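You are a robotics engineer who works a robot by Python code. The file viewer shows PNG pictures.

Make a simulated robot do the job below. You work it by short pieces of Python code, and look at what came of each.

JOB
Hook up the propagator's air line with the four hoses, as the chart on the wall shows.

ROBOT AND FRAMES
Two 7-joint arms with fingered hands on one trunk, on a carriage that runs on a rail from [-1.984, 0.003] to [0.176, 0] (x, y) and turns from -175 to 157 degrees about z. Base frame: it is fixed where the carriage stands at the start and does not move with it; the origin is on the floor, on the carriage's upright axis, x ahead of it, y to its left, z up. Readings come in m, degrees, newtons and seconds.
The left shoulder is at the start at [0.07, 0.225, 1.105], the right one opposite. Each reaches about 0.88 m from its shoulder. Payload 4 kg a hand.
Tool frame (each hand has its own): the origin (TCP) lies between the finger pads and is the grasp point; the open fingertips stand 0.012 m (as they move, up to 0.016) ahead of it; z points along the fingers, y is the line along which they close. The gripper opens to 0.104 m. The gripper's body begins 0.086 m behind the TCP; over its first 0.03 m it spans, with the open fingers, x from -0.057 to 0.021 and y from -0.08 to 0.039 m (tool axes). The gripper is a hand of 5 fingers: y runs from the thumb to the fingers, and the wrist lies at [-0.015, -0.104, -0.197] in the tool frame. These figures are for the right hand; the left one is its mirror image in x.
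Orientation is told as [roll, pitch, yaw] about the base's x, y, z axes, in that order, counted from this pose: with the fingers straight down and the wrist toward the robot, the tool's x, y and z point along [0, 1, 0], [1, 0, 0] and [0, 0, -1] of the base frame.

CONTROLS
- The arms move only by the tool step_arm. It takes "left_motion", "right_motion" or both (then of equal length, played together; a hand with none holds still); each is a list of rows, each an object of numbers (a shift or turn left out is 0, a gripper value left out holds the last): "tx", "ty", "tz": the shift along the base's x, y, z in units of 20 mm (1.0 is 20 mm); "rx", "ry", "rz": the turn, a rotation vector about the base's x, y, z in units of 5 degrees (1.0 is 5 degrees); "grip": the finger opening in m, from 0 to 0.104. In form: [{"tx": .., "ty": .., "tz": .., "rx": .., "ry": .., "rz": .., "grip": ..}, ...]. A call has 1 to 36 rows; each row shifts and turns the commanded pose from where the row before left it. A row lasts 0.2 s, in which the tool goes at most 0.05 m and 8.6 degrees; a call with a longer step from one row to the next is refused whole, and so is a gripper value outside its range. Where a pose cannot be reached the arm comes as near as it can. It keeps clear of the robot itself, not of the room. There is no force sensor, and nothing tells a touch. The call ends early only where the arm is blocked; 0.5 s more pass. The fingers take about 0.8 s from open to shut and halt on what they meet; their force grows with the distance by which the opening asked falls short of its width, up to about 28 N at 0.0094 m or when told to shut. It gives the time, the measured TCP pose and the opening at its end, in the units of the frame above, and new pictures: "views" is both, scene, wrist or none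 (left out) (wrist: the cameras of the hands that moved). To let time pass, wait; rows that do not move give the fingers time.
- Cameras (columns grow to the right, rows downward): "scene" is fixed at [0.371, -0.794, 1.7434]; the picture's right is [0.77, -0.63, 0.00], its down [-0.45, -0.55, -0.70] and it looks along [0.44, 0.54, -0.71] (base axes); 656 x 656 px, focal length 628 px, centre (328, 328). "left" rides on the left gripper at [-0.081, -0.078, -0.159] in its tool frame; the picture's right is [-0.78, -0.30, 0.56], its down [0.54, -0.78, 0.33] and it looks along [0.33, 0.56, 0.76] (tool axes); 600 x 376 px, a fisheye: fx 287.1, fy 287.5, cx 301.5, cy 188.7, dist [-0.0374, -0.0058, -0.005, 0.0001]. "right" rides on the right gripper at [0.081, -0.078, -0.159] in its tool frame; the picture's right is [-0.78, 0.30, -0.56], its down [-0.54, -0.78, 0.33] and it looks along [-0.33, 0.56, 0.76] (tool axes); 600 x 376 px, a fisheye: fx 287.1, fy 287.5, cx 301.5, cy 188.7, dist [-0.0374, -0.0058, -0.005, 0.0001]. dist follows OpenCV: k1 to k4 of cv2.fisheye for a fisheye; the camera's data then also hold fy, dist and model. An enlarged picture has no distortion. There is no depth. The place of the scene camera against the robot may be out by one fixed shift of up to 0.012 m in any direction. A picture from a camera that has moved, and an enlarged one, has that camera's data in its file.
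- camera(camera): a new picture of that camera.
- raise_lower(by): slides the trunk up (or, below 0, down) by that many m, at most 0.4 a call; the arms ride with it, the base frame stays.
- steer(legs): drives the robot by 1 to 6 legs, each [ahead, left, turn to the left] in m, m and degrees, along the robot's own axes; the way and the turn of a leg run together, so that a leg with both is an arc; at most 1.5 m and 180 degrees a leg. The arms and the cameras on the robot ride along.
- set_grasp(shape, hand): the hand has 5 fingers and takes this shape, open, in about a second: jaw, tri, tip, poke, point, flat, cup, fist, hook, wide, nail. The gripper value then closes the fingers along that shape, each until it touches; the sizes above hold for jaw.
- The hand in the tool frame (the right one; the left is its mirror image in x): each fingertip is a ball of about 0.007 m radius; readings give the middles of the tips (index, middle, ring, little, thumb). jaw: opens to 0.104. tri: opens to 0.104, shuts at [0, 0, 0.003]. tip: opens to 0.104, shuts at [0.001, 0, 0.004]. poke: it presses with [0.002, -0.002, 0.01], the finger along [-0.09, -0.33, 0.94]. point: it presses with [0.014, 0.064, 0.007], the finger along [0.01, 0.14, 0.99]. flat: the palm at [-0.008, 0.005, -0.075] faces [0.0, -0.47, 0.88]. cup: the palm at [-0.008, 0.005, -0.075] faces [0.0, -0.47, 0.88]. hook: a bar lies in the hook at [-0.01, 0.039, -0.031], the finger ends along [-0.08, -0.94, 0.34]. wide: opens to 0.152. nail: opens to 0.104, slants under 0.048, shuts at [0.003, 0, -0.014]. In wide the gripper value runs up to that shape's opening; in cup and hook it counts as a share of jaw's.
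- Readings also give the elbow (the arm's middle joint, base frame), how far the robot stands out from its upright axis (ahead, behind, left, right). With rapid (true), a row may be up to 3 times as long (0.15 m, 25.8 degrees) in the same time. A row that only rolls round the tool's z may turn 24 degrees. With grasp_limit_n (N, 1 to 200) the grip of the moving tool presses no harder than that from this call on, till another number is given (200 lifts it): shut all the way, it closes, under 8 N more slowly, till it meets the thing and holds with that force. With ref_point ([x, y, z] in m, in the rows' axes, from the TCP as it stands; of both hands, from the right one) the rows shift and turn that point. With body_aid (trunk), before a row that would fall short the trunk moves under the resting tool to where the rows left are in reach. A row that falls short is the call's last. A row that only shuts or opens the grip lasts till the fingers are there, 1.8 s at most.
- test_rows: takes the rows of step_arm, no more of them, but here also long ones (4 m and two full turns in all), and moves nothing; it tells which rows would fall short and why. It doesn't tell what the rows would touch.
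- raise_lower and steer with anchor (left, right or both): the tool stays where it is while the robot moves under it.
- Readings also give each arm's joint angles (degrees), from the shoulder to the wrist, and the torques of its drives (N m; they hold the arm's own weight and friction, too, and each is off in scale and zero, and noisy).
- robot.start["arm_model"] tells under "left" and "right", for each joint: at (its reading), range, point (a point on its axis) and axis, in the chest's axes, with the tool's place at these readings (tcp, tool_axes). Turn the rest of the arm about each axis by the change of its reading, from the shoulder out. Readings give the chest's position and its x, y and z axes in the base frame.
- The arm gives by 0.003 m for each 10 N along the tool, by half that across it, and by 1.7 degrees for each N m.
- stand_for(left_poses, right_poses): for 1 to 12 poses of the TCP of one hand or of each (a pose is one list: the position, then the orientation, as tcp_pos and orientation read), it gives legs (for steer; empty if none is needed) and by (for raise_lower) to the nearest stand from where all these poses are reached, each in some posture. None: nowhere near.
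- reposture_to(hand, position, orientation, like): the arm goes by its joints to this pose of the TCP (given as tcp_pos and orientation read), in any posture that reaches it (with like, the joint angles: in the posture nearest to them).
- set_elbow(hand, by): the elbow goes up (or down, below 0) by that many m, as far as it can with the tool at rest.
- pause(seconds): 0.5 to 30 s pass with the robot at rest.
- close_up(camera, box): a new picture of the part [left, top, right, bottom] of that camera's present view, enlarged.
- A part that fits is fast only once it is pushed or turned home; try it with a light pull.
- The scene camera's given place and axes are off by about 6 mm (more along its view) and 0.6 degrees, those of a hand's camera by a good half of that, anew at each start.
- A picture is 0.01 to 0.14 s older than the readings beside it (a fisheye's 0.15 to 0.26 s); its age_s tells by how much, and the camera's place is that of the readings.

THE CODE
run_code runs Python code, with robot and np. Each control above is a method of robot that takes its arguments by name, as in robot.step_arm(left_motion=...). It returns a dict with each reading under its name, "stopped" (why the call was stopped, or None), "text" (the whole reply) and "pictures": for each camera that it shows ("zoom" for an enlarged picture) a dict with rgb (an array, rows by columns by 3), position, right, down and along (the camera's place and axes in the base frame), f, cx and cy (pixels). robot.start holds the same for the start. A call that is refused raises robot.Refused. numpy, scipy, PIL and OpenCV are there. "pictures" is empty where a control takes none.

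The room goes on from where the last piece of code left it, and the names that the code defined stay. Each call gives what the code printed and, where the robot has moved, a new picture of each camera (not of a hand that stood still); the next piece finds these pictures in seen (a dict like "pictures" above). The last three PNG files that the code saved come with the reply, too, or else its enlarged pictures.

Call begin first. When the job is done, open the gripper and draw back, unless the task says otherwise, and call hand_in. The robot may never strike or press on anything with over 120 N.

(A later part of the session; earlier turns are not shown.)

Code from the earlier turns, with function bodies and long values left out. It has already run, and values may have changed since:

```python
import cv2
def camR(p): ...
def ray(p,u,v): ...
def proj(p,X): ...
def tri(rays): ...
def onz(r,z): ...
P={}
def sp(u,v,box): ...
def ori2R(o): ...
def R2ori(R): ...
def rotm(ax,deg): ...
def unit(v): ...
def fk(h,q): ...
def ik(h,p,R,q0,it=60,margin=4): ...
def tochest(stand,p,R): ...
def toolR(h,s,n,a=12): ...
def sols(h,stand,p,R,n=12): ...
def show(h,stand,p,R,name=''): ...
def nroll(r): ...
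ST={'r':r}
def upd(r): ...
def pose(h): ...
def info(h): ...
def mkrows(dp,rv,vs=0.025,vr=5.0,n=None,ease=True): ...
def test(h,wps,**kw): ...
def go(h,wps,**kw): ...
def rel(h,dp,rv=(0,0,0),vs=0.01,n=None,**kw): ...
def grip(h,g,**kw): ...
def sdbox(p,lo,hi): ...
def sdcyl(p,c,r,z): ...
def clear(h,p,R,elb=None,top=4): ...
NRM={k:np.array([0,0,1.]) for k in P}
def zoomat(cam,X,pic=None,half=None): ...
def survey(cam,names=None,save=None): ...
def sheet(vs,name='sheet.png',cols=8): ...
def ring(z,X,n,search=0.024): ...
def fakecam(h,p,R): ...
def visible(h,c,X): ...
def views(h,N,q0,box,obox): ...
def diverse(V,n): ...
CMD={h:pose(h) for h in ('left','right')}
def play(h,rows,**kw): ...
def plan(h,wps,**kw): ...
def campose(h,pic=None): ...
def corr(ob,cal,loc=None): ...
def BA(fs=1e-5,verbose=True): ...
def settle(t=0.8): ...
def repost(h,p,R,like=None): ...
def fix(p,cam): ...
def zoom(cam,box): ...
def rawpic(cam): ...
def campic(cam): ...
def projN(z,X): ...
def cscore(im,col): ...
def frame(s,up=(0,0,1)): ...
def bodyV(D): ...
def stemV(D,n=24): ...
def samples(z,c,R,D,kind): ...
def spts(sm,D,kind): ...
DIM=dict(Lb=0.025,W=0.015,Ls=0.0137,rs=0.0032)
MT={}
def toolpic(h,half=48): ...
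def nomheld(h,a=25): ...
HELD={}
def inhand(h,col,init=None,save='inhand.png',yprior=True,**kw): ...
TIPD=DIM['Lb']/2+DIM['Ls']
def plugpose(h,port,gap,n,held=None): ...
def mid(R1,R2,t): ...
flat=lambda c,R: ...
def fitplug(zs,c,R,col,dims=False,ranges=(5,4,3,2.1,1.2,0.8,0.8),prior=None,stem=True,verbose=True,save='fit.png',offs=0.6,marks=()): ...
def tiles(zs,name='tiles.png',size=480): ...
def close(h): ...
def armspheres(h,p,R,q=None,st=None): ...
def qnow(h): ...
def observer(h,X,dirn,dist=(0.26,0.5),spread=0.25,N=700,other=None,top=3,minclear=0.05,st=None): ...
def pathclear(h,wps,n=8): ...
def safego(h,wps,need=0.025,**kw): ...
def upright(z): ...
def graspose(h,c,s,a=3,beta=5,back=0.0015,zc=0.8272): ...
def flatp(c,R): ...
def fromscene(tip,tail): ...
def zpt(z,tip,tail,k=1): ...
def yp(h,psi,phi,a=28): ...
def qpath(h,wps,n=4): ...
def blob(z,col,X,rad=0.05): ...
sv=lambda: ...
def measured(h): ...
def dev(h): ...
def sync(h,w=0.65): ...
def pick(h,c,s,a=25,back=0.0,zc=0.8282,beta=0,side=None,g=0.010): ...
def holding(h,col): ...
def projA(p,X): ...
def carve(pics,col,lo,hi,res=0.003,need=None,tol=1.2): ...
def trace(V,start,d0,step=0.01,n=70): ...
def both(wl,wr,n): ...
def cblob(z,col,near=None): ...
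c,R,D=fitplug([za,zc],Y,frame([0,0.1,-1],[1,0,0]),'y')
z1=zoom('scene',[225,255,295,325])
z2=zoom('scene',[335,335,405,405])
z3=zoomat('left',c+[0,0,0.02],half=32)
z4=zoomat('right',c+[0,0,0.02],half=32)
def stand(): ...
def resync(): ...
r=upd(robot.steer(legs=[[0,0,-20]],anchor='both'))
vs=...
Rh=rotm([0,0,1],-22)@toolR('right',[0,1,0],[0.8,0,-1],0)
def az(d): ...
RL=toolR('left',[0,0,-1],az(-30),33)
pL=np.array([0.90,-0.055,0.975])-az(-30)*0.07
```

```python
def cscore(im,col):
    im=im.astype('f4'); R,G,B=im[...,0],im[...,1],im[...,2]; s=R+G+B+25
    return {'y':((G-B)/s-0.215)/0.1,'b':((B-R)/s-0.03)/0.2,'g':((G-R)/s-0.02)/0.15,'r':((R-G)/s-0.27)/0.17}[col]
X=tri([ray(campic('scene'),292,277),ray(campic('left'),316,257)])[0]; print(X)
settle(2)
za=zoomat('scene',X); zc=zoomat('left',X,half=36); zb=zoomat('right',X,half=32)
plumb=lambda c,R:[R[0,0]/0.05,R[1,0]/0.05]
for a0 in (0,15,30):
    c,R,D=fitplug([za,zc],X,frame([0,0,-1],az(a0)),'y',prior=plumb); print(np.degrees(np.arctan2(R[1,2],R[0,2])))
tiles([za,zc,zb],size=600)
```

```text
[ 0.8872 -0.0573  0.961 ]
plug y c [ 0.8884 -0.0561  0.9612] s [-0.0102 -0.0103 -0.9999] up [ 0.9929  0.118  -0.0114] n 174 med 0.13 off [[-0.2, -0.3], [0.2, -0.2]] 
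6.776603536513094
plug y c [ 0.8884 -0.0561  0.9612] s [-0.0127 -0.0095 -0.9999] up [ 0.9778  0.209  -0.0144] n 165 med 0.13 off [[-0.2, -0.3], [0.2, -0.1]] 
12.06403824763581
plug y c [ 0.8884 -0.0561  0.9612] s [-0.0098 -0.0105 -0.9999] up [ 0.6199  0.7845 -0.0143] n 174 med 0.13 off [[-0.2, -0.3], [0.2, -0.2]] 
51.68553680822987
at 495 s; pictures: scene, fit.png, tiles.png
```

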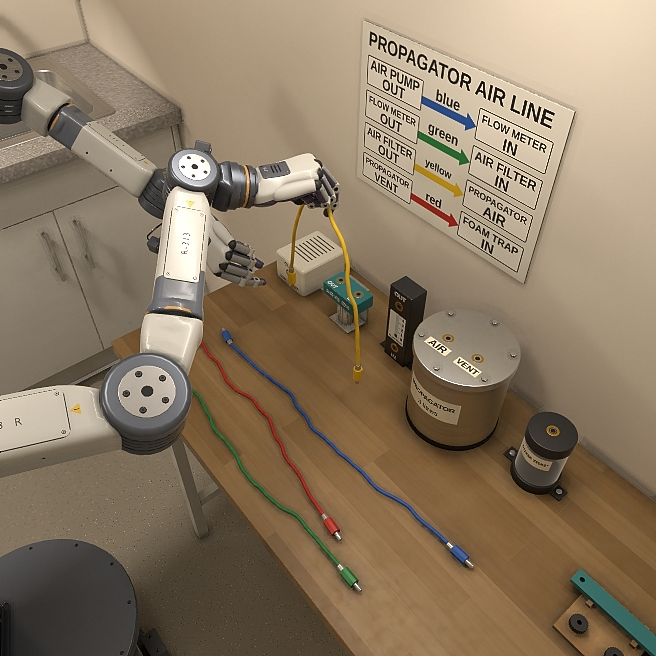

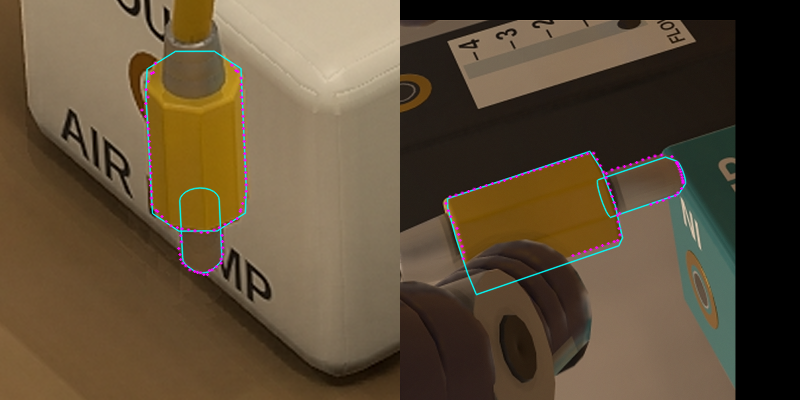

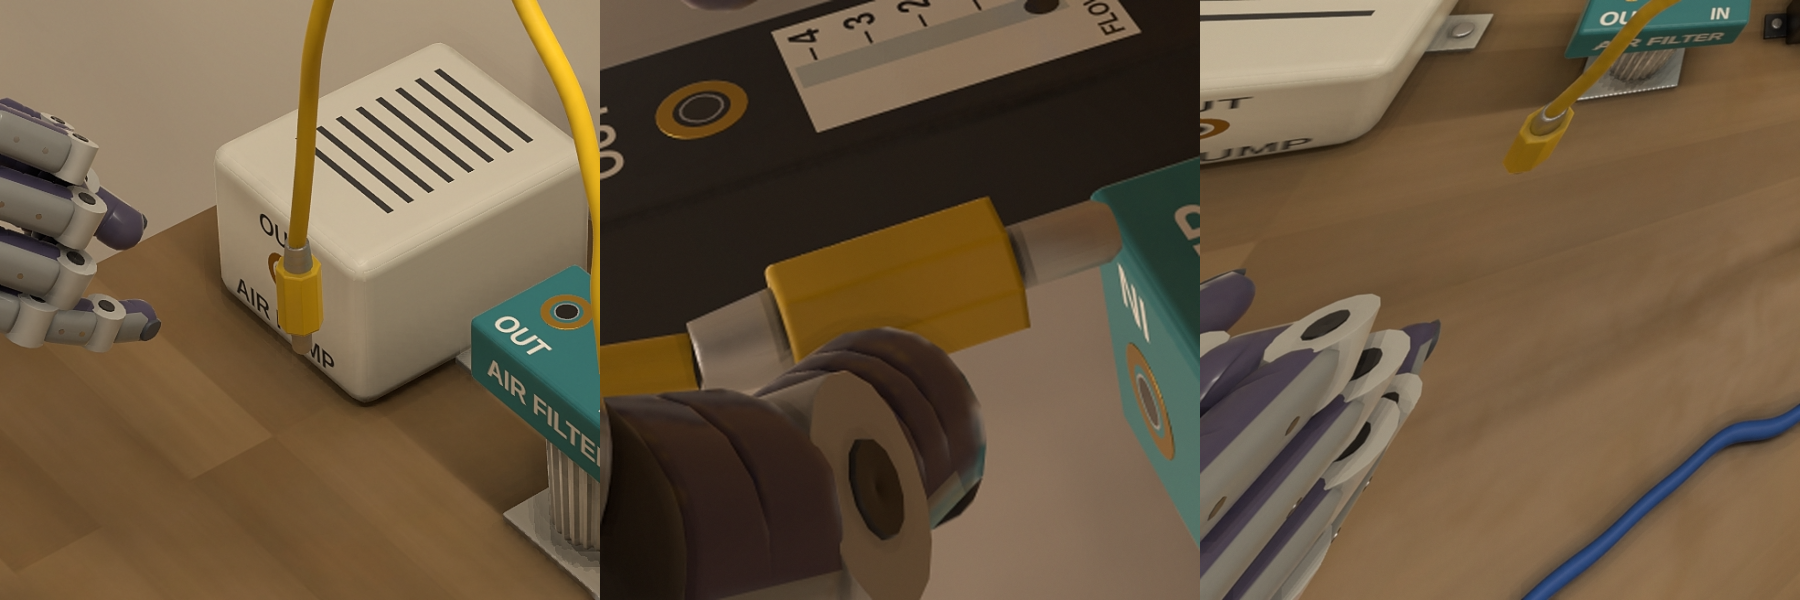

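```python
cy_,Ry_,_=fitplug([za,zc],X,frame([0,0,-1],az(7)),'y',prior=plumb,verbose=False,save=None)
PINL=np.array([-0.0007,-0.0005,0.0032])
nL=az(-37); RL=toolR('left',[0,0,-1],nL,33); pL=cy_+[0,0,0.002]-RL@PINL
go('left',[(pL-nL*0.04,RL)],vs=0.015); settle(0.5); sync('left',0.5); grip('left',0.028)
go('left',[(pL,RL)],vs=0.008); settle(0.8); dev('left')
def owncam(h,half=48,at=None):
    """the hand's own enlarged picture of the pinch, placed in the base frame by the tracked pose"""
    z=toolpic(h,half); p,R=at or CMD[h]; Rc=R@MT[h][1]; z.update(position=p+R@MT[h][0],right=Rc[:,0],down=Rc[:,1],along=Rc[:,2]); return z
za=zoomat('scene',cy_); zc=owncam('left',56)
c,R,D=fitplug([za,zc],cy_,Ry_,'y',prior=plumb,offs=[0.3,0.8]); print('in tool',np.round(RL.T@(c-pL)*1000,1),np.degrees(np.arctan2(R[1,2],R[0,2])))
```

```text
left sync [ 0.5  1.9 -0.6] [0.13 0.3  0.09]
left dev [-1.3 -0.7  0.8] [-0.13 -0.16  0.15]
plug y c [ 0.8887 -0.0556  0.9609] s [ 0.0173  0.0231 -0.9996] up [0.9899 0.14   0.0203] n 151 med 0.14 off [[-0.1, 0.1], [-0.5, 0.8]] 
in tool [-2.8 -1.1  4.3] 8.046754554026998
at 500 s; pictures: scene, left, fit.png
```

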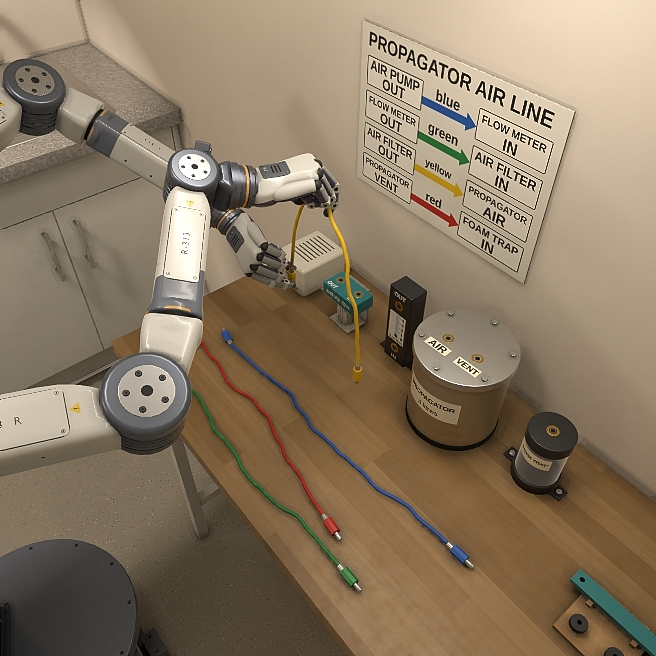

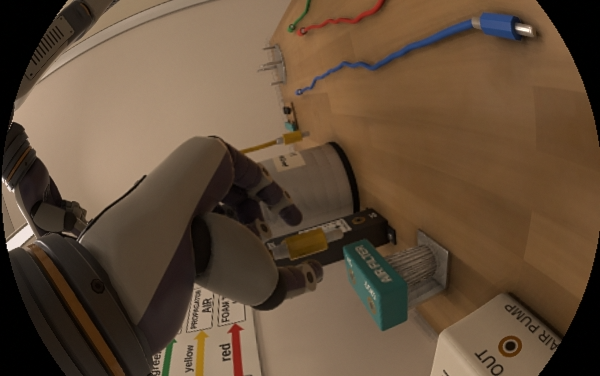

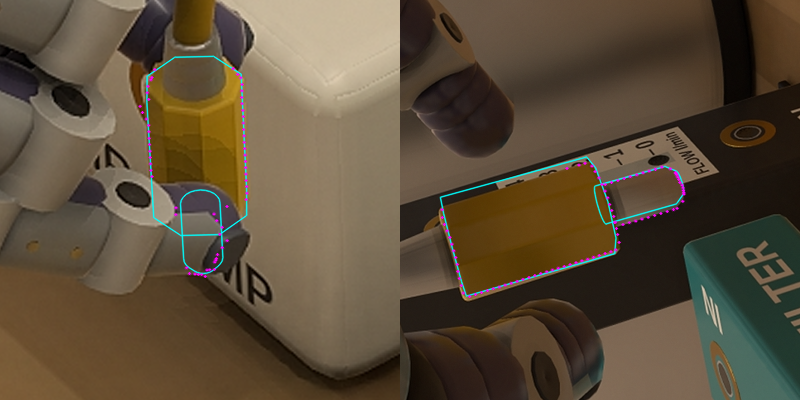

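```python
play('left',[{'grip':0.021},{},{'grip':0.016},{},{'grip':0.013},{},{'grip':0.009},{},{}]); settle(1.0); ft=ST['r']['left_fingertips']; print(ft[0],ft[4],ST['r']['left_opening']); dev('left')
def held(h,col,views=('scene',),init=None,offs=None,save='fit.png',marks=(),extra=()):
    p,R=CMD[h]; c0,R0h=init or HELD[h]; cw=p+R@c0
    zs=[owncam(h,56)]+[z for z in (zoomat(v,cw+R@R0h[:,0]*0.008,half=(55 if v=='scene' else 32)) for v in views) if z is not None]+list(extra)
    pr=lambda c,Rr:[(R.T@(c-p))[1]/0.002]
    c,Rr,_=fitplug(zs,cw,R@R0h,col,offs=offs or [0.7]+[0.3 if z.get('cam')=='scene' else 0.6 for z in zs[1:]],prior=pr,save=save,marks=marks,ranges=(4,3,2.1,1.2,0.8,0.8))
    HELD[h]=(R.T@(c-p),R.T@Rr); s=HELD[h][1][:,0]
    print('held c',np.round(HELD[h][0]*1000,1),'tilt %.1f side %.1f'%(np.degrees(np.arctan2(s[2],abs(s[0]))),np.degrees(np.arcsin(s[1]))),'tip',c+Rr[:,0]*TIPD)
    return c,Rr
HELD['left']=(RL.T@(c-pL),RL.T@frame([0,0,-1],az(8)))
c,R=held('left','y',views=('scene','right'))
```

```text
[-0.0007, 0.0118, 0.0036] [-0.0003, -0.0132, 0.0028] 0.0103
left dev [-1.3 -0.6  0.9] [-0.13 -0.16  0.15]
plug y c [ 0.8908 -0.0587  0.9592] s [ 0.2438  0.1667 -0.9554] up [0.8016 0.5199 0.2952] n 83 med 0.21 off [[-0.1, 0.2], [-0.1, 0.1], [-0.0, -0.3]] 
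held c [-2.3  0.1  8.3] tilt 38.6 side -16.3 tip [ 0.8972 -0.0543  0.9341]
at 505 s; pictures: scene, left, fit.png
```

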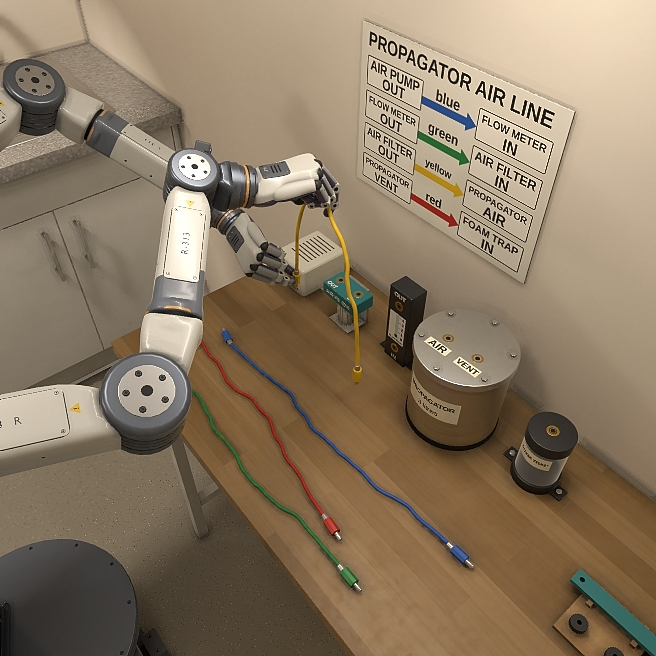

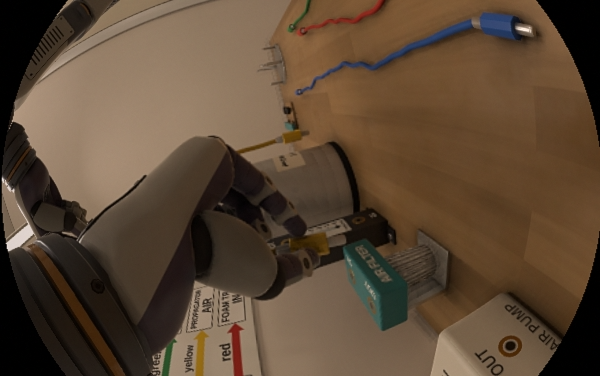

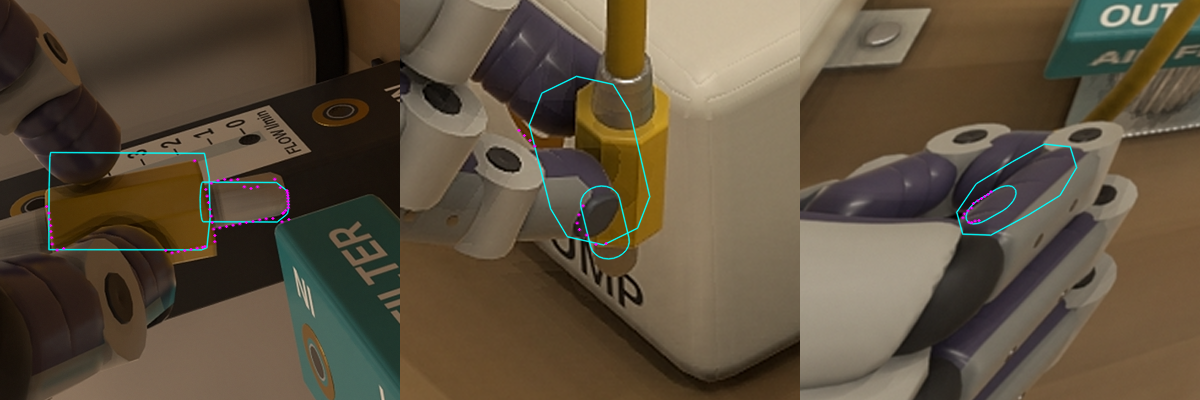

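```python
play('left',[{'grip':0.016},{},{'grip':0.026},{},{}]); settle(4)
def tipsw(h):
    p,R=CMD[h]; return [p+R@np.array(ST['r'][h+'_fingertips'][i]) for i in (0,4)]
def marked(z,pts,box=None):
    im=z['rgb'].copy()
    for q in pts:
        u=projN(z,q); rr=0.007*z['f']/((q-z['position'])@z['along']); cv2.circle(im,(int(u[0]),int(u[1])),int(rr),(0,255,0),1,cv2.LINE_AA)
    d=dict(z); d['rgb']=im; return d
def scz(X,half=24):
    u,v=proj(SC,X); return zoom('scene',[u-half,v-half,u+half,v+half])
SC=campic('scene')
A=[];B=[]
for g in (None,0.020,0.0168):
    if g: play('left',[{'grip':g},{},{}]); settle(1.0)
    A.append(marked(scz(cy_),tipsw('left'))); B.append(marked(owncam('left',48),tipsw('left'))); print(g,ST['r']['left_fingertips'][0],ST['r']['left_fingertips'][4])
tiles(A+B)
```

```text
None [-0.0002, 0.0205, 0.0039] [0.0012, -0.0208, 0.0024]
0.02 [0.0001, 0.0168, 0.0045] [-0.0002, -0.0167, 0.0028]
0.0168 [-0.0005, 0.0153, 0.0037] [0.0, -0.0159, 0.0029]
at 515 s; pictures: scene, left, tiles.png
```

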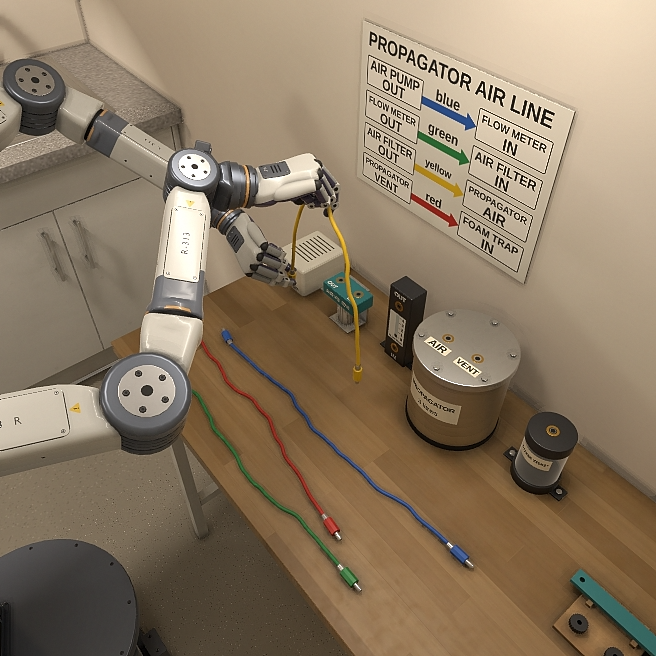

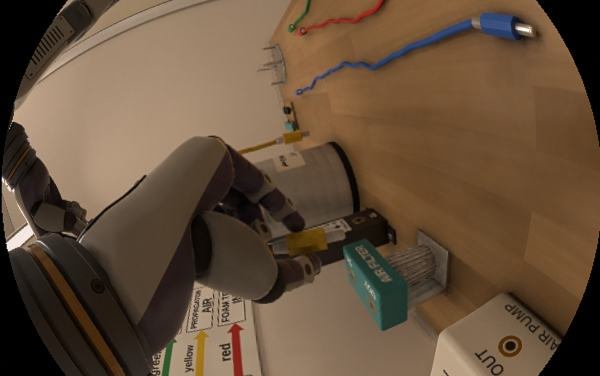

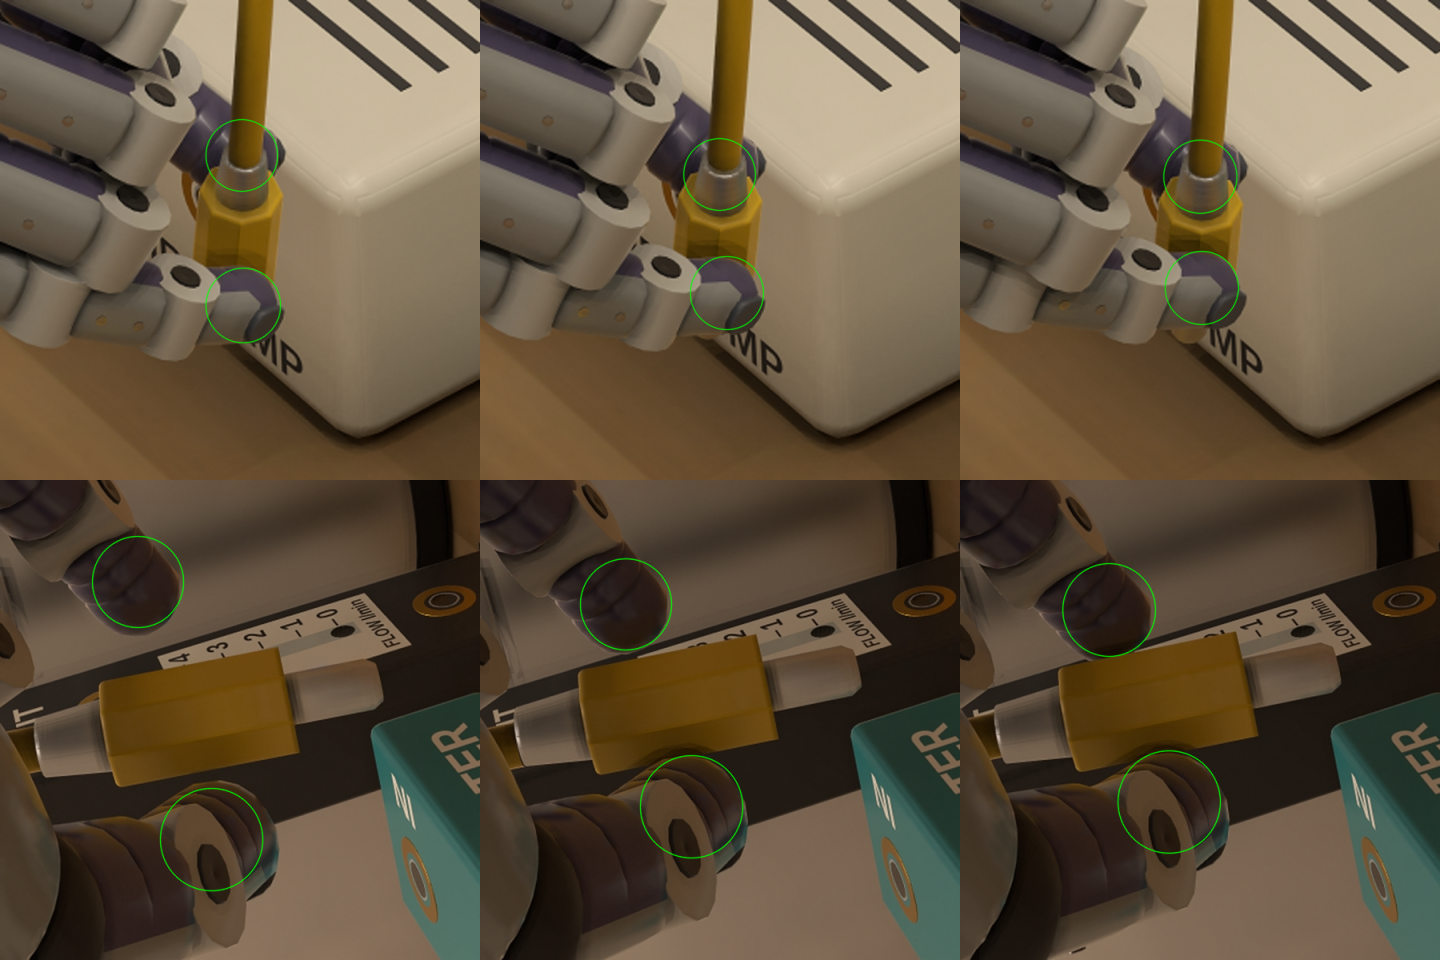

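```python
A=[];B=[]
for g in (0.0137,None,0.0106):
    if g: play('left',[{'grip':g},{},{}])
    settle(1.0)
    A.append(marked(scz(cy_),tipsw('left'))); B.append(marked(owncam('left',48),tipsw('left'))); print(g,ST['r']['left_fingertips'][0],ST['r']['left_fingertips'][4])
tiles(A+B)
```

```text
0.0137 [0.0005, 0.0157, 0.0048] [-0.0003, -0.0153, 0.0027]
None [0.0005, 0.0157, 0.0048] [-0.0003, -0.0153, 0.0027]
0.0106 [-0.0003, 0.0117, 0.0052] [0.0, -0.0145, 0.0033]
at 520 s; pictures: scene, left, tiles.png
```

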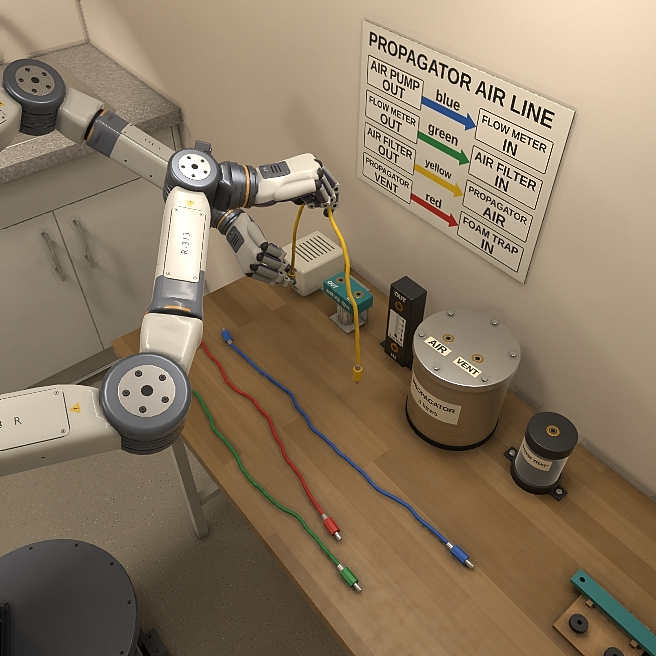

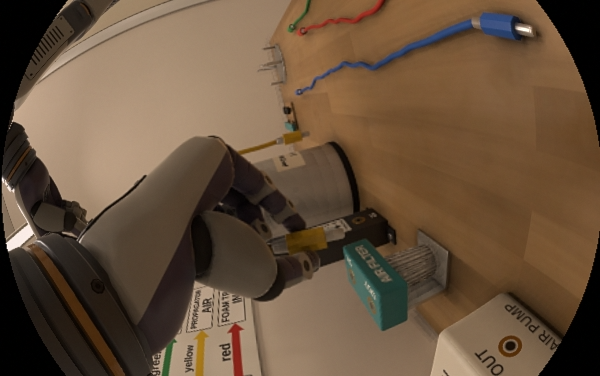

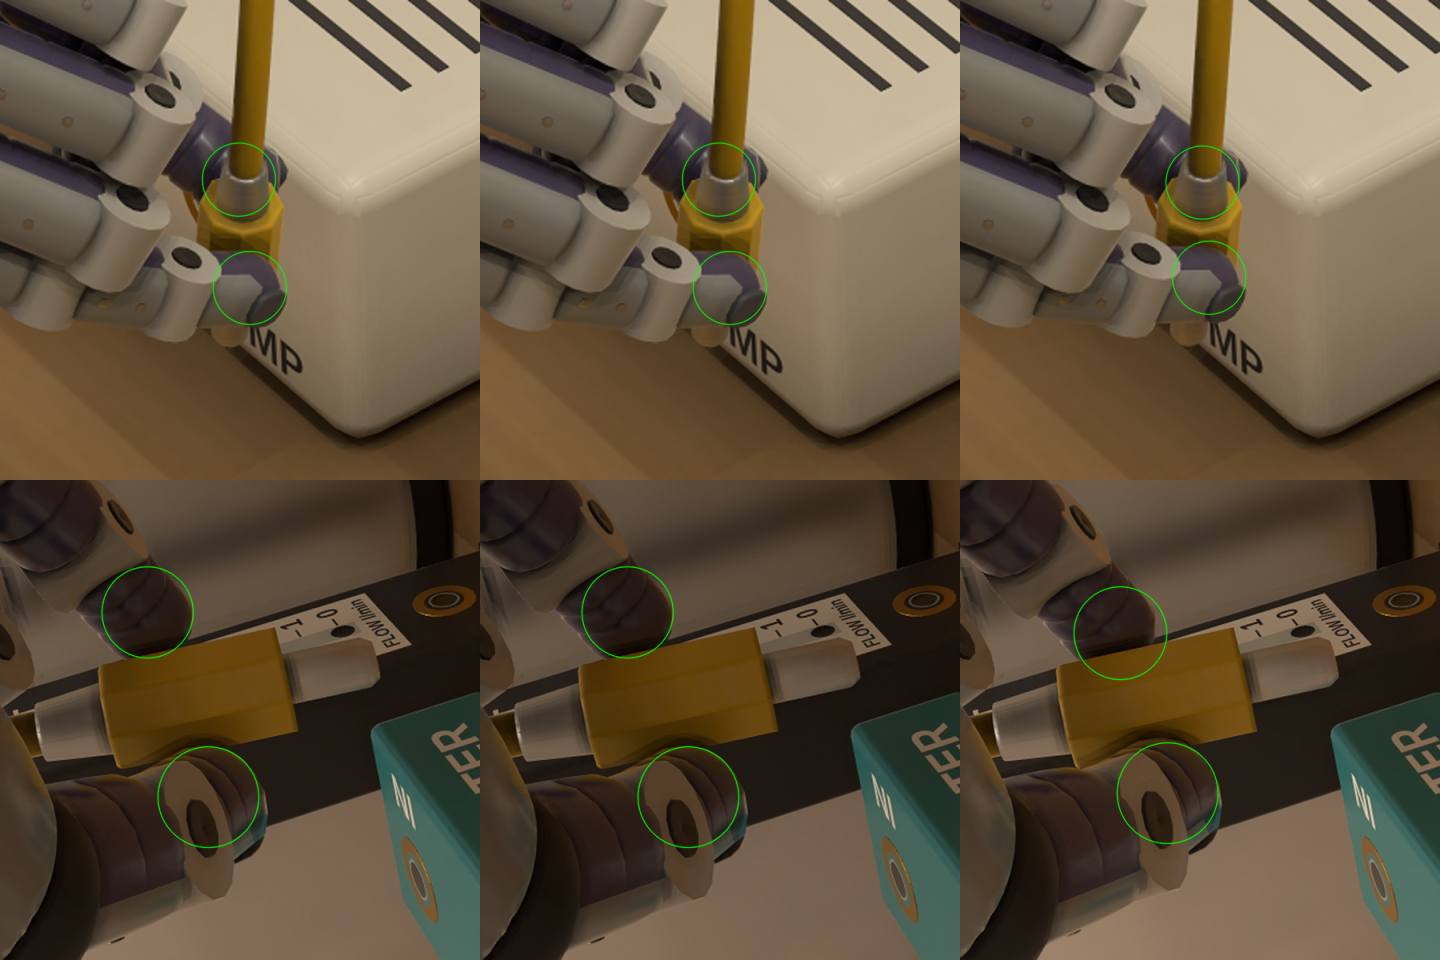

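```python
HELD['left']=(RL.T@(cy_-nL*0.001-pL),RL.T@frame(unit(np.array([0,0,-1])-nL*0.07),az(8)))
c,R=held('left','y',views=('scene',)); print(ST['r']['left_opening'])
```

```text
plug y c [ 0.8874 -0.0558  0.96  ] s [ 0.0127  0.1592 -0.9872] up [0.8801 0.4669 0.0866] n 135 med 0.15 off [[-0.7, 1.0], [-0.0, 0.2]] 
held c [-4.  -0.1  4.1] tilt 28.0 side -7.7 tip [ 0.8877 -0.0516  0.9341]
0.0096
at 520 s; pictures: fit.png
```

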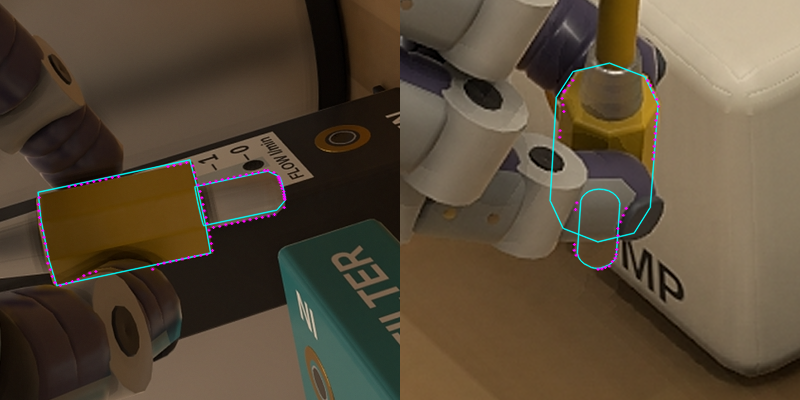

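```python
def circ(port,r):
    n=NRM[port]; e1=unit(np.cross(n,[0,1,0])); e2=np.cross(n,e1); t=np.linspace(0,2*np.pi,40)[:,None]; return P[port]+r*(np.cos(t)*e1+np.sin(t)*e2)
def aim(h,port,gap,gain=1.0):
    """the least turn of the tool that lines the stem up, with the tip `gap` before the port"""
    p,R=CMD[h]; c,Rh_=HELD[h]; s=R@Rh_[:,0]; t=-NRM[port]; ax=np.cross(s,t); an=np.degrees(np.arcsin(np.linalg.norm(ax)))
    R2=rotm(ax,an*gain)@R if an>0.05 else R
    return P[port]-t*gap-R2@(c+Rh_[:,0]*TIPD),R2
p2,R2=aim('left','filtOUT',0.012,0.8); print(p2,R2ori(R2),clear('left',p2-[0,0,0.026],R2))
ok=both([(p2+[-0.03,0,0.008],R2),(p2,R2)],[([0.955,-0.175,1.177],Rh),([0.985,-0.177,1.169],Rh)],[14,8]); settle(1.5); dev('left')
c,R=held('left','y',marks=[circ('filtOUT',0.0062)]); print('tip-port',np.round((c+R[:,0]*TIPD-P['filtOUT'])*1000,1))
```

```text
[ 0.9905 -0.078   0.9558] [  60.957    -6.199  -127.2144] [(0.018, 'thb2', 'filt'), (0.021, 'pip1', 'filt'), (0.037, 'thb', 'pump'), (0.041, 'cam', 'pump')]
left dev [-1.  -0.2 -0.6] [ 0.24 -0.25 -0.26]
plug y c [ 0.9913 -0.0792  0.9507] s [ 0.009  -0.0278 -0.9996] up [ 0.9415  0.337  -0.0009] n 140 med 0.13 off [[-0.5, 0.7], [-0.0, 0.1]] 
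held c [-3.9 -0.   3.7] tilt 30.4 side -5.2 tip [ 0.9915 -0.08    0.9245]
tip-port [-0.1 -1.5 12.3]
at 527 s; pictures: scene, right, left, fit.png
```

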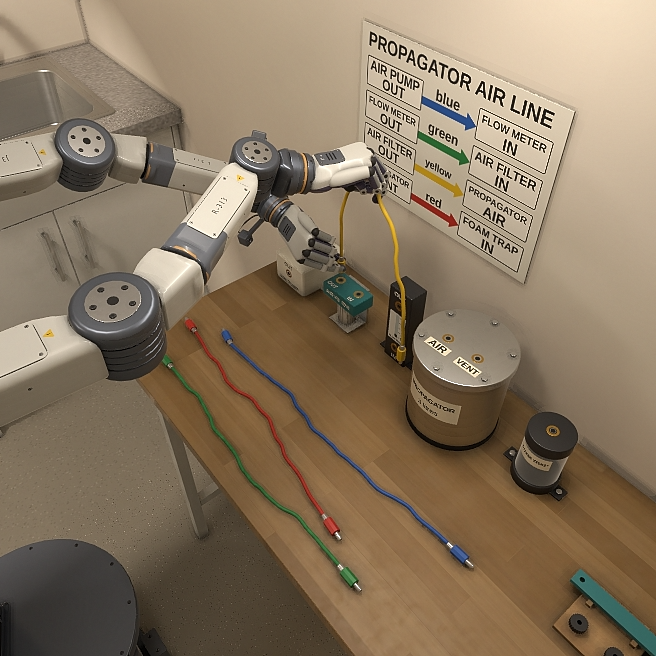

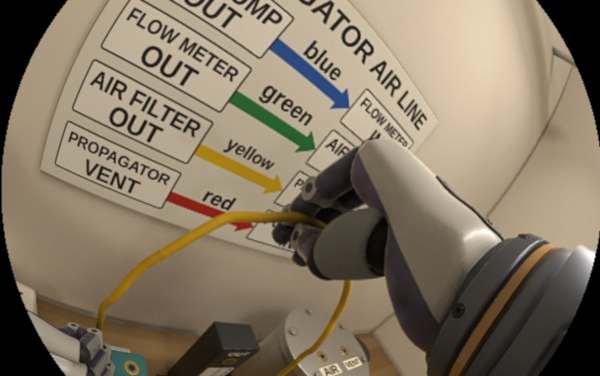

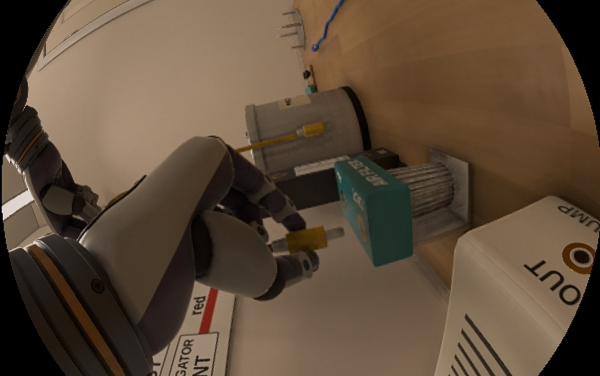

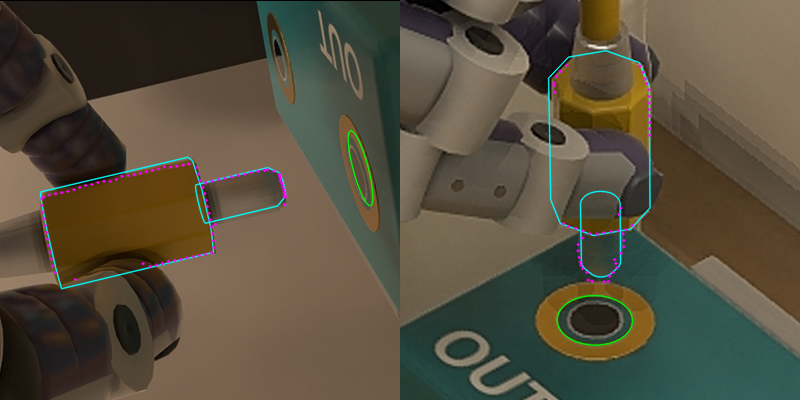

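```python
def look(h,port,name='look.png',views=('scene',),half=22):
    zs=[upright(owncam(h,56))]
    for v in views:
        X=P[port]+NRM[port]*0.008; zs.append(scz(X,half) if v=='scene' else upright(zoomat(v,X,half=half)))
    tiles(zs,name,size=600); return zs
p,R=CMD['left']
ok=both([(p+[0.0001,0.0013,-0.0100],R)],[(CMD['right'][0]+[0,0,-0.010],Rh)],[5]); settle(0.8)
c,R=held('left','y',marks=[circ('filtOUT',0.0062)]); print('tip-port',np.round((c+R[:,0]*TIPD-P['filtOUT'])*1000,1)); look('left','filtOUT');
```

```text
plug y c [ 0.9922 -0.0785  0.9403] s [ 0.0137 -0.008  -0.9999] up [0.9059 0.4235 0.009 ] n 130 med 0.11 off [[-0.4, 0.6], [0.0, 0.1]] 
held c [-3.7 -0.1  4.7] tilt 30.0 side -6.3 tip [ 0.9925 -0.0787  0.9141]
tip-port [ 0.9 -0.2  1.9]
at 530 s; pictures: scene, right, left, fit.png, look.png
```

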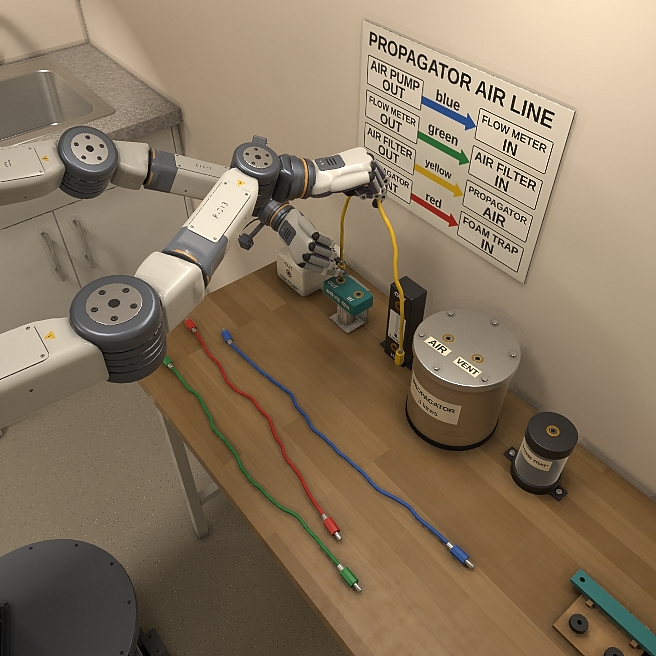

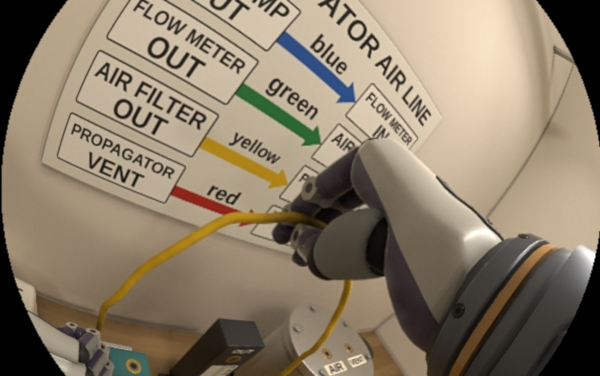

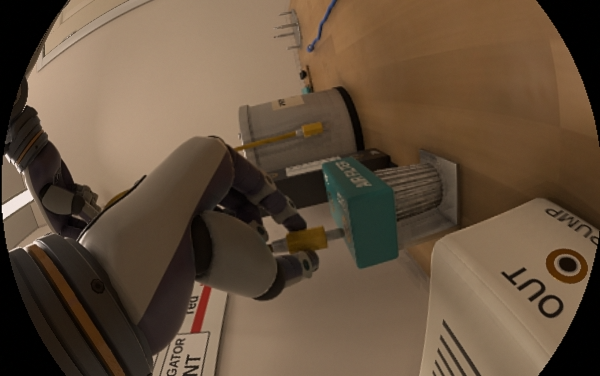

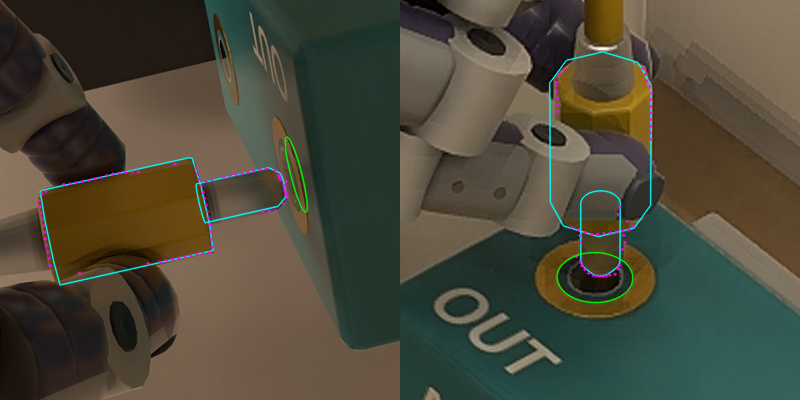

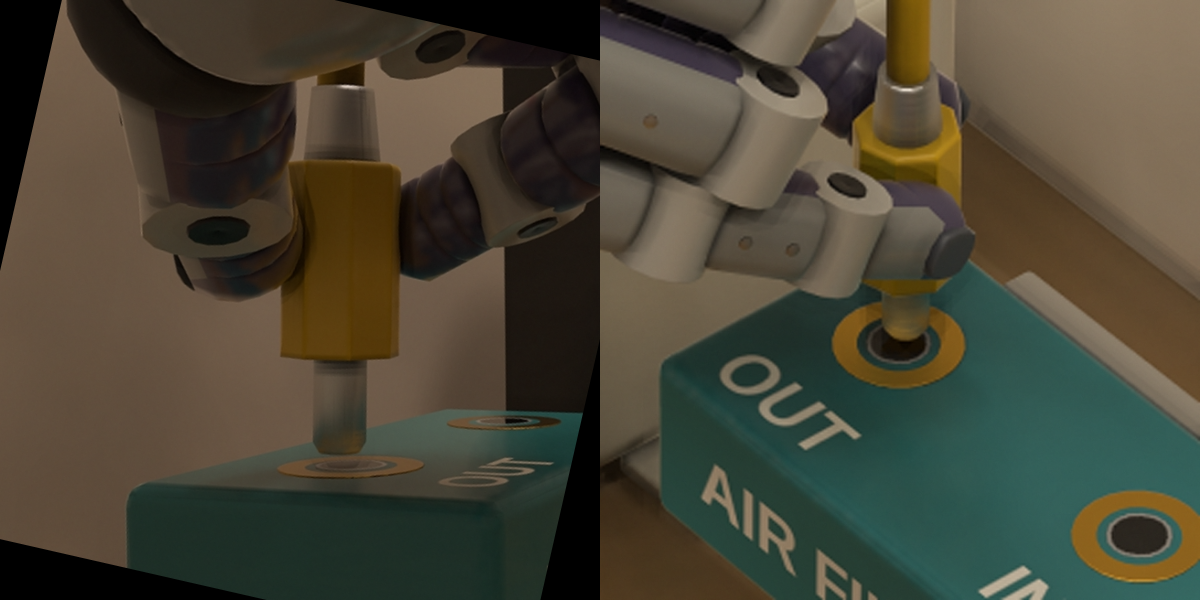

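```python
def register(z,port,maxs=3.0):
    """shift the picture's centre so that the port's ring lies where the map has it"""
    im=cv2.GaussianBlur(z['rgb'].astype('f4'),(0,0),0.8); o=((im[...,0]-im[...,2])/(im[...,0]+im[...,2]+60)).astype('f4')
    ppm=z['f']/((P[port]-z['position'])@z['along'])/1000
    a=projN(z,circ(port,0.0100)); t=np.roll(a,-1,0)-np.roll(a,1,0); t[0]=t[-1]=a[1]-a[-2]; n=np.stack([t[:,1],-t[:,0]],1); n/=np.linalg.norm(n,axis=1)[:,None]
    n*=np.sign(((a-a.mean(0))*n).sum(1))[:,None]; w=np.linalg.norm(t,axis=1); w=np.sqrt(w.min()/w)
    g=np.arange(-maxs*ppm,maxs*ppm,0.5); DU,DV=np.meshgrid(g,g); S_=np.zeros_like(DU)
    smp=lambda q:cv2.remap(o,(q[0]+DU-0.5).astype('f4'),(q[1]+DV-0.5).astype('f4'),cv2.INTER_LINEAR)
    for q,nn,ww in zip(a,n,w): S_+=ww*np.clip(smp(q-nn*1.8)-smp(q+nn*1.8),-0.1,0.18)
    j,i=np.unravel_index(cv2.GaussianBlur(S_,(0,0),1.5).argmax(),S_.shape); d=dict(z); d['cx']=z['cx']+g[i]; d['cy']=z['cy']+g[j]; d['reg']=(round(g[i]/ppm,2),round(g[j]/ppm,2),round(float(S_[j,i]/w.sum()),3))
    return d
def gauge(h,col,port,views=('scene',),save='fit.png',regown=True):
    p,R=CMD[h]; c0,R0h=HELD[h]; cw=p+R@c0; X=(cw+P[port])/2
    zs=[owncam(h,56)]+[zoomat(v,X,half=(55 if v=='scene' else 32)) for v in views]; offs=[]
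    for i,z in enumerate(zs):
        d=register(z,port); good=d['reg'][2]>0.035 and (i>0 or regown); print(' reg',d['reg'],good)
        if good: zs[i]=d
        offs.append(0.12 if good else 0.7)
    c,Rr,_=fitplug(zs,cw,R@R0h,col,offs=offs,prior=lambda c,Rr:[(R.T@(c-p))[1]/0.003],save=save,marks=[circ(port,0.01)],ranges=(3,2.1,1.2,0.8,0.8),verbose=False)
    HELD[h]=(R.T@(c-p),R.T@Rr); s=HELD[h][1][:,0]; e=c+Rr[:,0]*TIPD-P[port]
    print('held c',np.round(HELD[h][0]*1000,1),'tilt %.1f side %.1f'%(np.degrees(np.arctan2(s[2],abs(s[0]))),np.degrees(np.arcsin(s[1]))),'s',np.round(Rr[:,0],3),'TIP-PORT',np.round(e*1000,1))
    return e
DIM['rs']=0.0034
e=gauge('left','y','filtOUT')
```

```text
reg (np.float64(-0.97), np.float64(0.05), 0.143) True
 reg (np.float64(0.03), np.float64(0.54), 0.166) True
held c [-3.9 -0.9  4.8] tilt 30.4 side -6.6 s [ 0.022 -0.009 -1.   ] TIP-PORT [1.6 0.3 1.7]
at 530 s; pictures: fit.png
```

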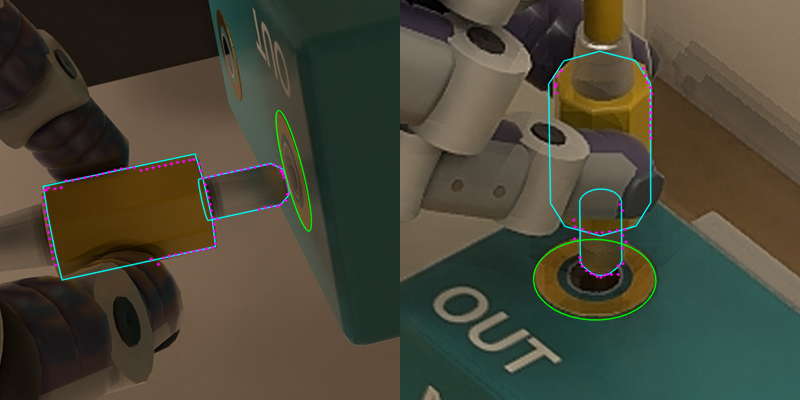

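```python
rel('left',[-0.0016,-0.0003,0],n=2); settle(0.5); e=gauge('left','y','filtOUT',save=None)
rel('left',[-e[0]*0.7,-e[1]*0.7,0],n=1)
both([(CMD['left'][0]+[0,0,-0.007],None)],[(CMD['right'][0]+[0,0,-0.007],None)],[6]); settle(0.6); dev('left'); look('left','filtOUT');
```

```text
reg (np.float64(-0.22), np.float64(-0.36), 0.144) True
 reg (np.float64(0.2), np.float64(0.54), 0.165) True
held c [-3.5 -1.3  3.6] tilt 31.2 side -5.6 s [ 0.023 -0.03  -0.999] TIP-PORT [-0.4  0.5  2.6]
left dev [-0.5 -1.3  0.4] [ 0.27 -0.2  -0.21]
at 535 s; pictures: scene, right, left, look.png
```

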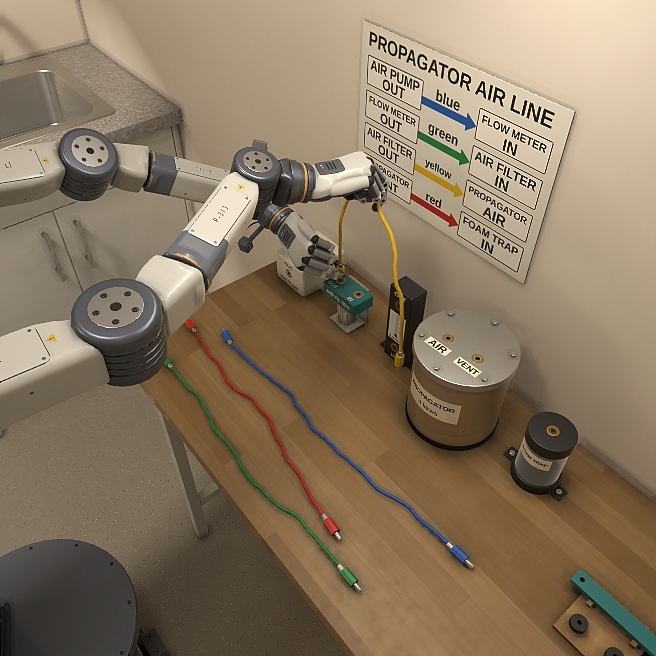

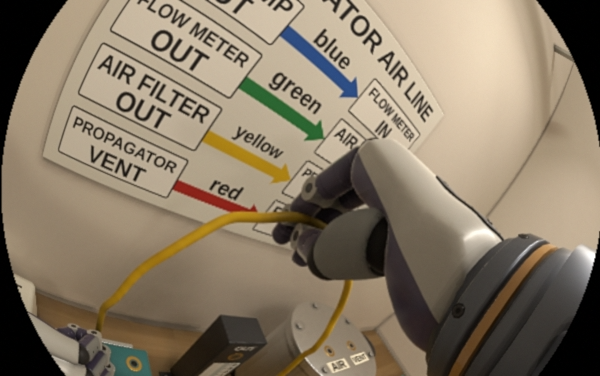

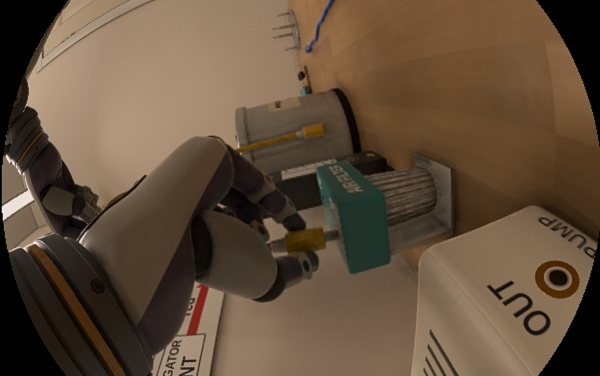

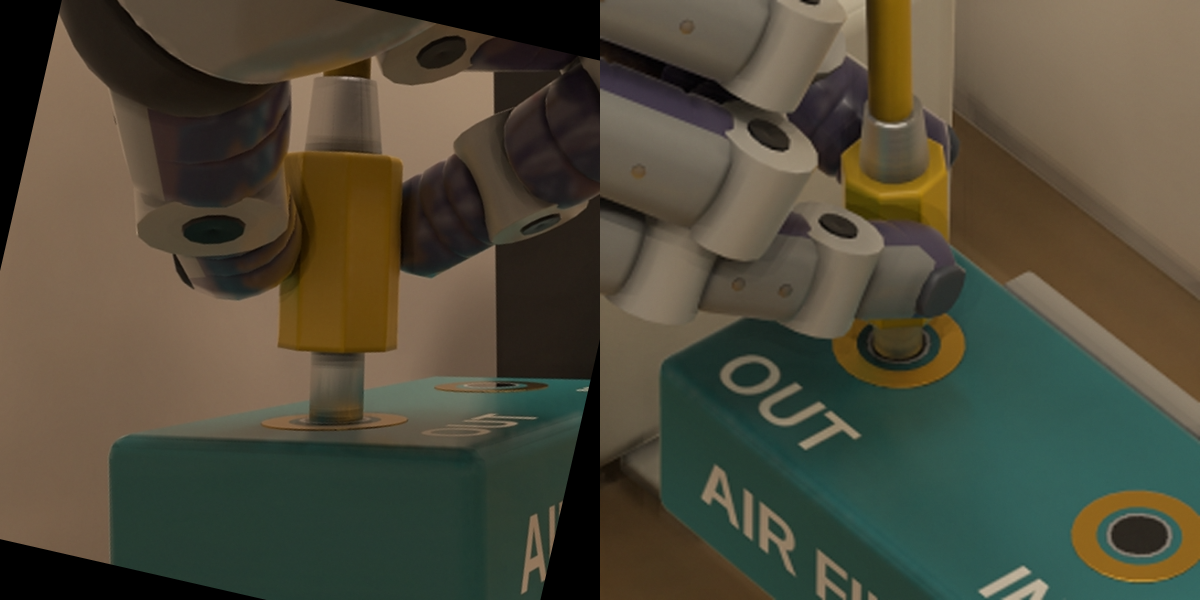

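```python
both([(CMD['left'][0]+[0,0,-0.005],None)],[(CMD['right'][0]+[0,0,-0.005],None)],[5]); settle(0.6); dev('left'); ft=ST['r']['left_fingertips']; print(ft[0],ft[4]); look('left','filtOUT');
```

```text
left dev [-1.2  0.4  0.4] [ 0.26 -0.27 -0.24]
[-0.0003, 0.0132, 0.0043] [0.001, -0.0138, 0.0022]
at 537 s; pictures: scene, right, left, look.png
```

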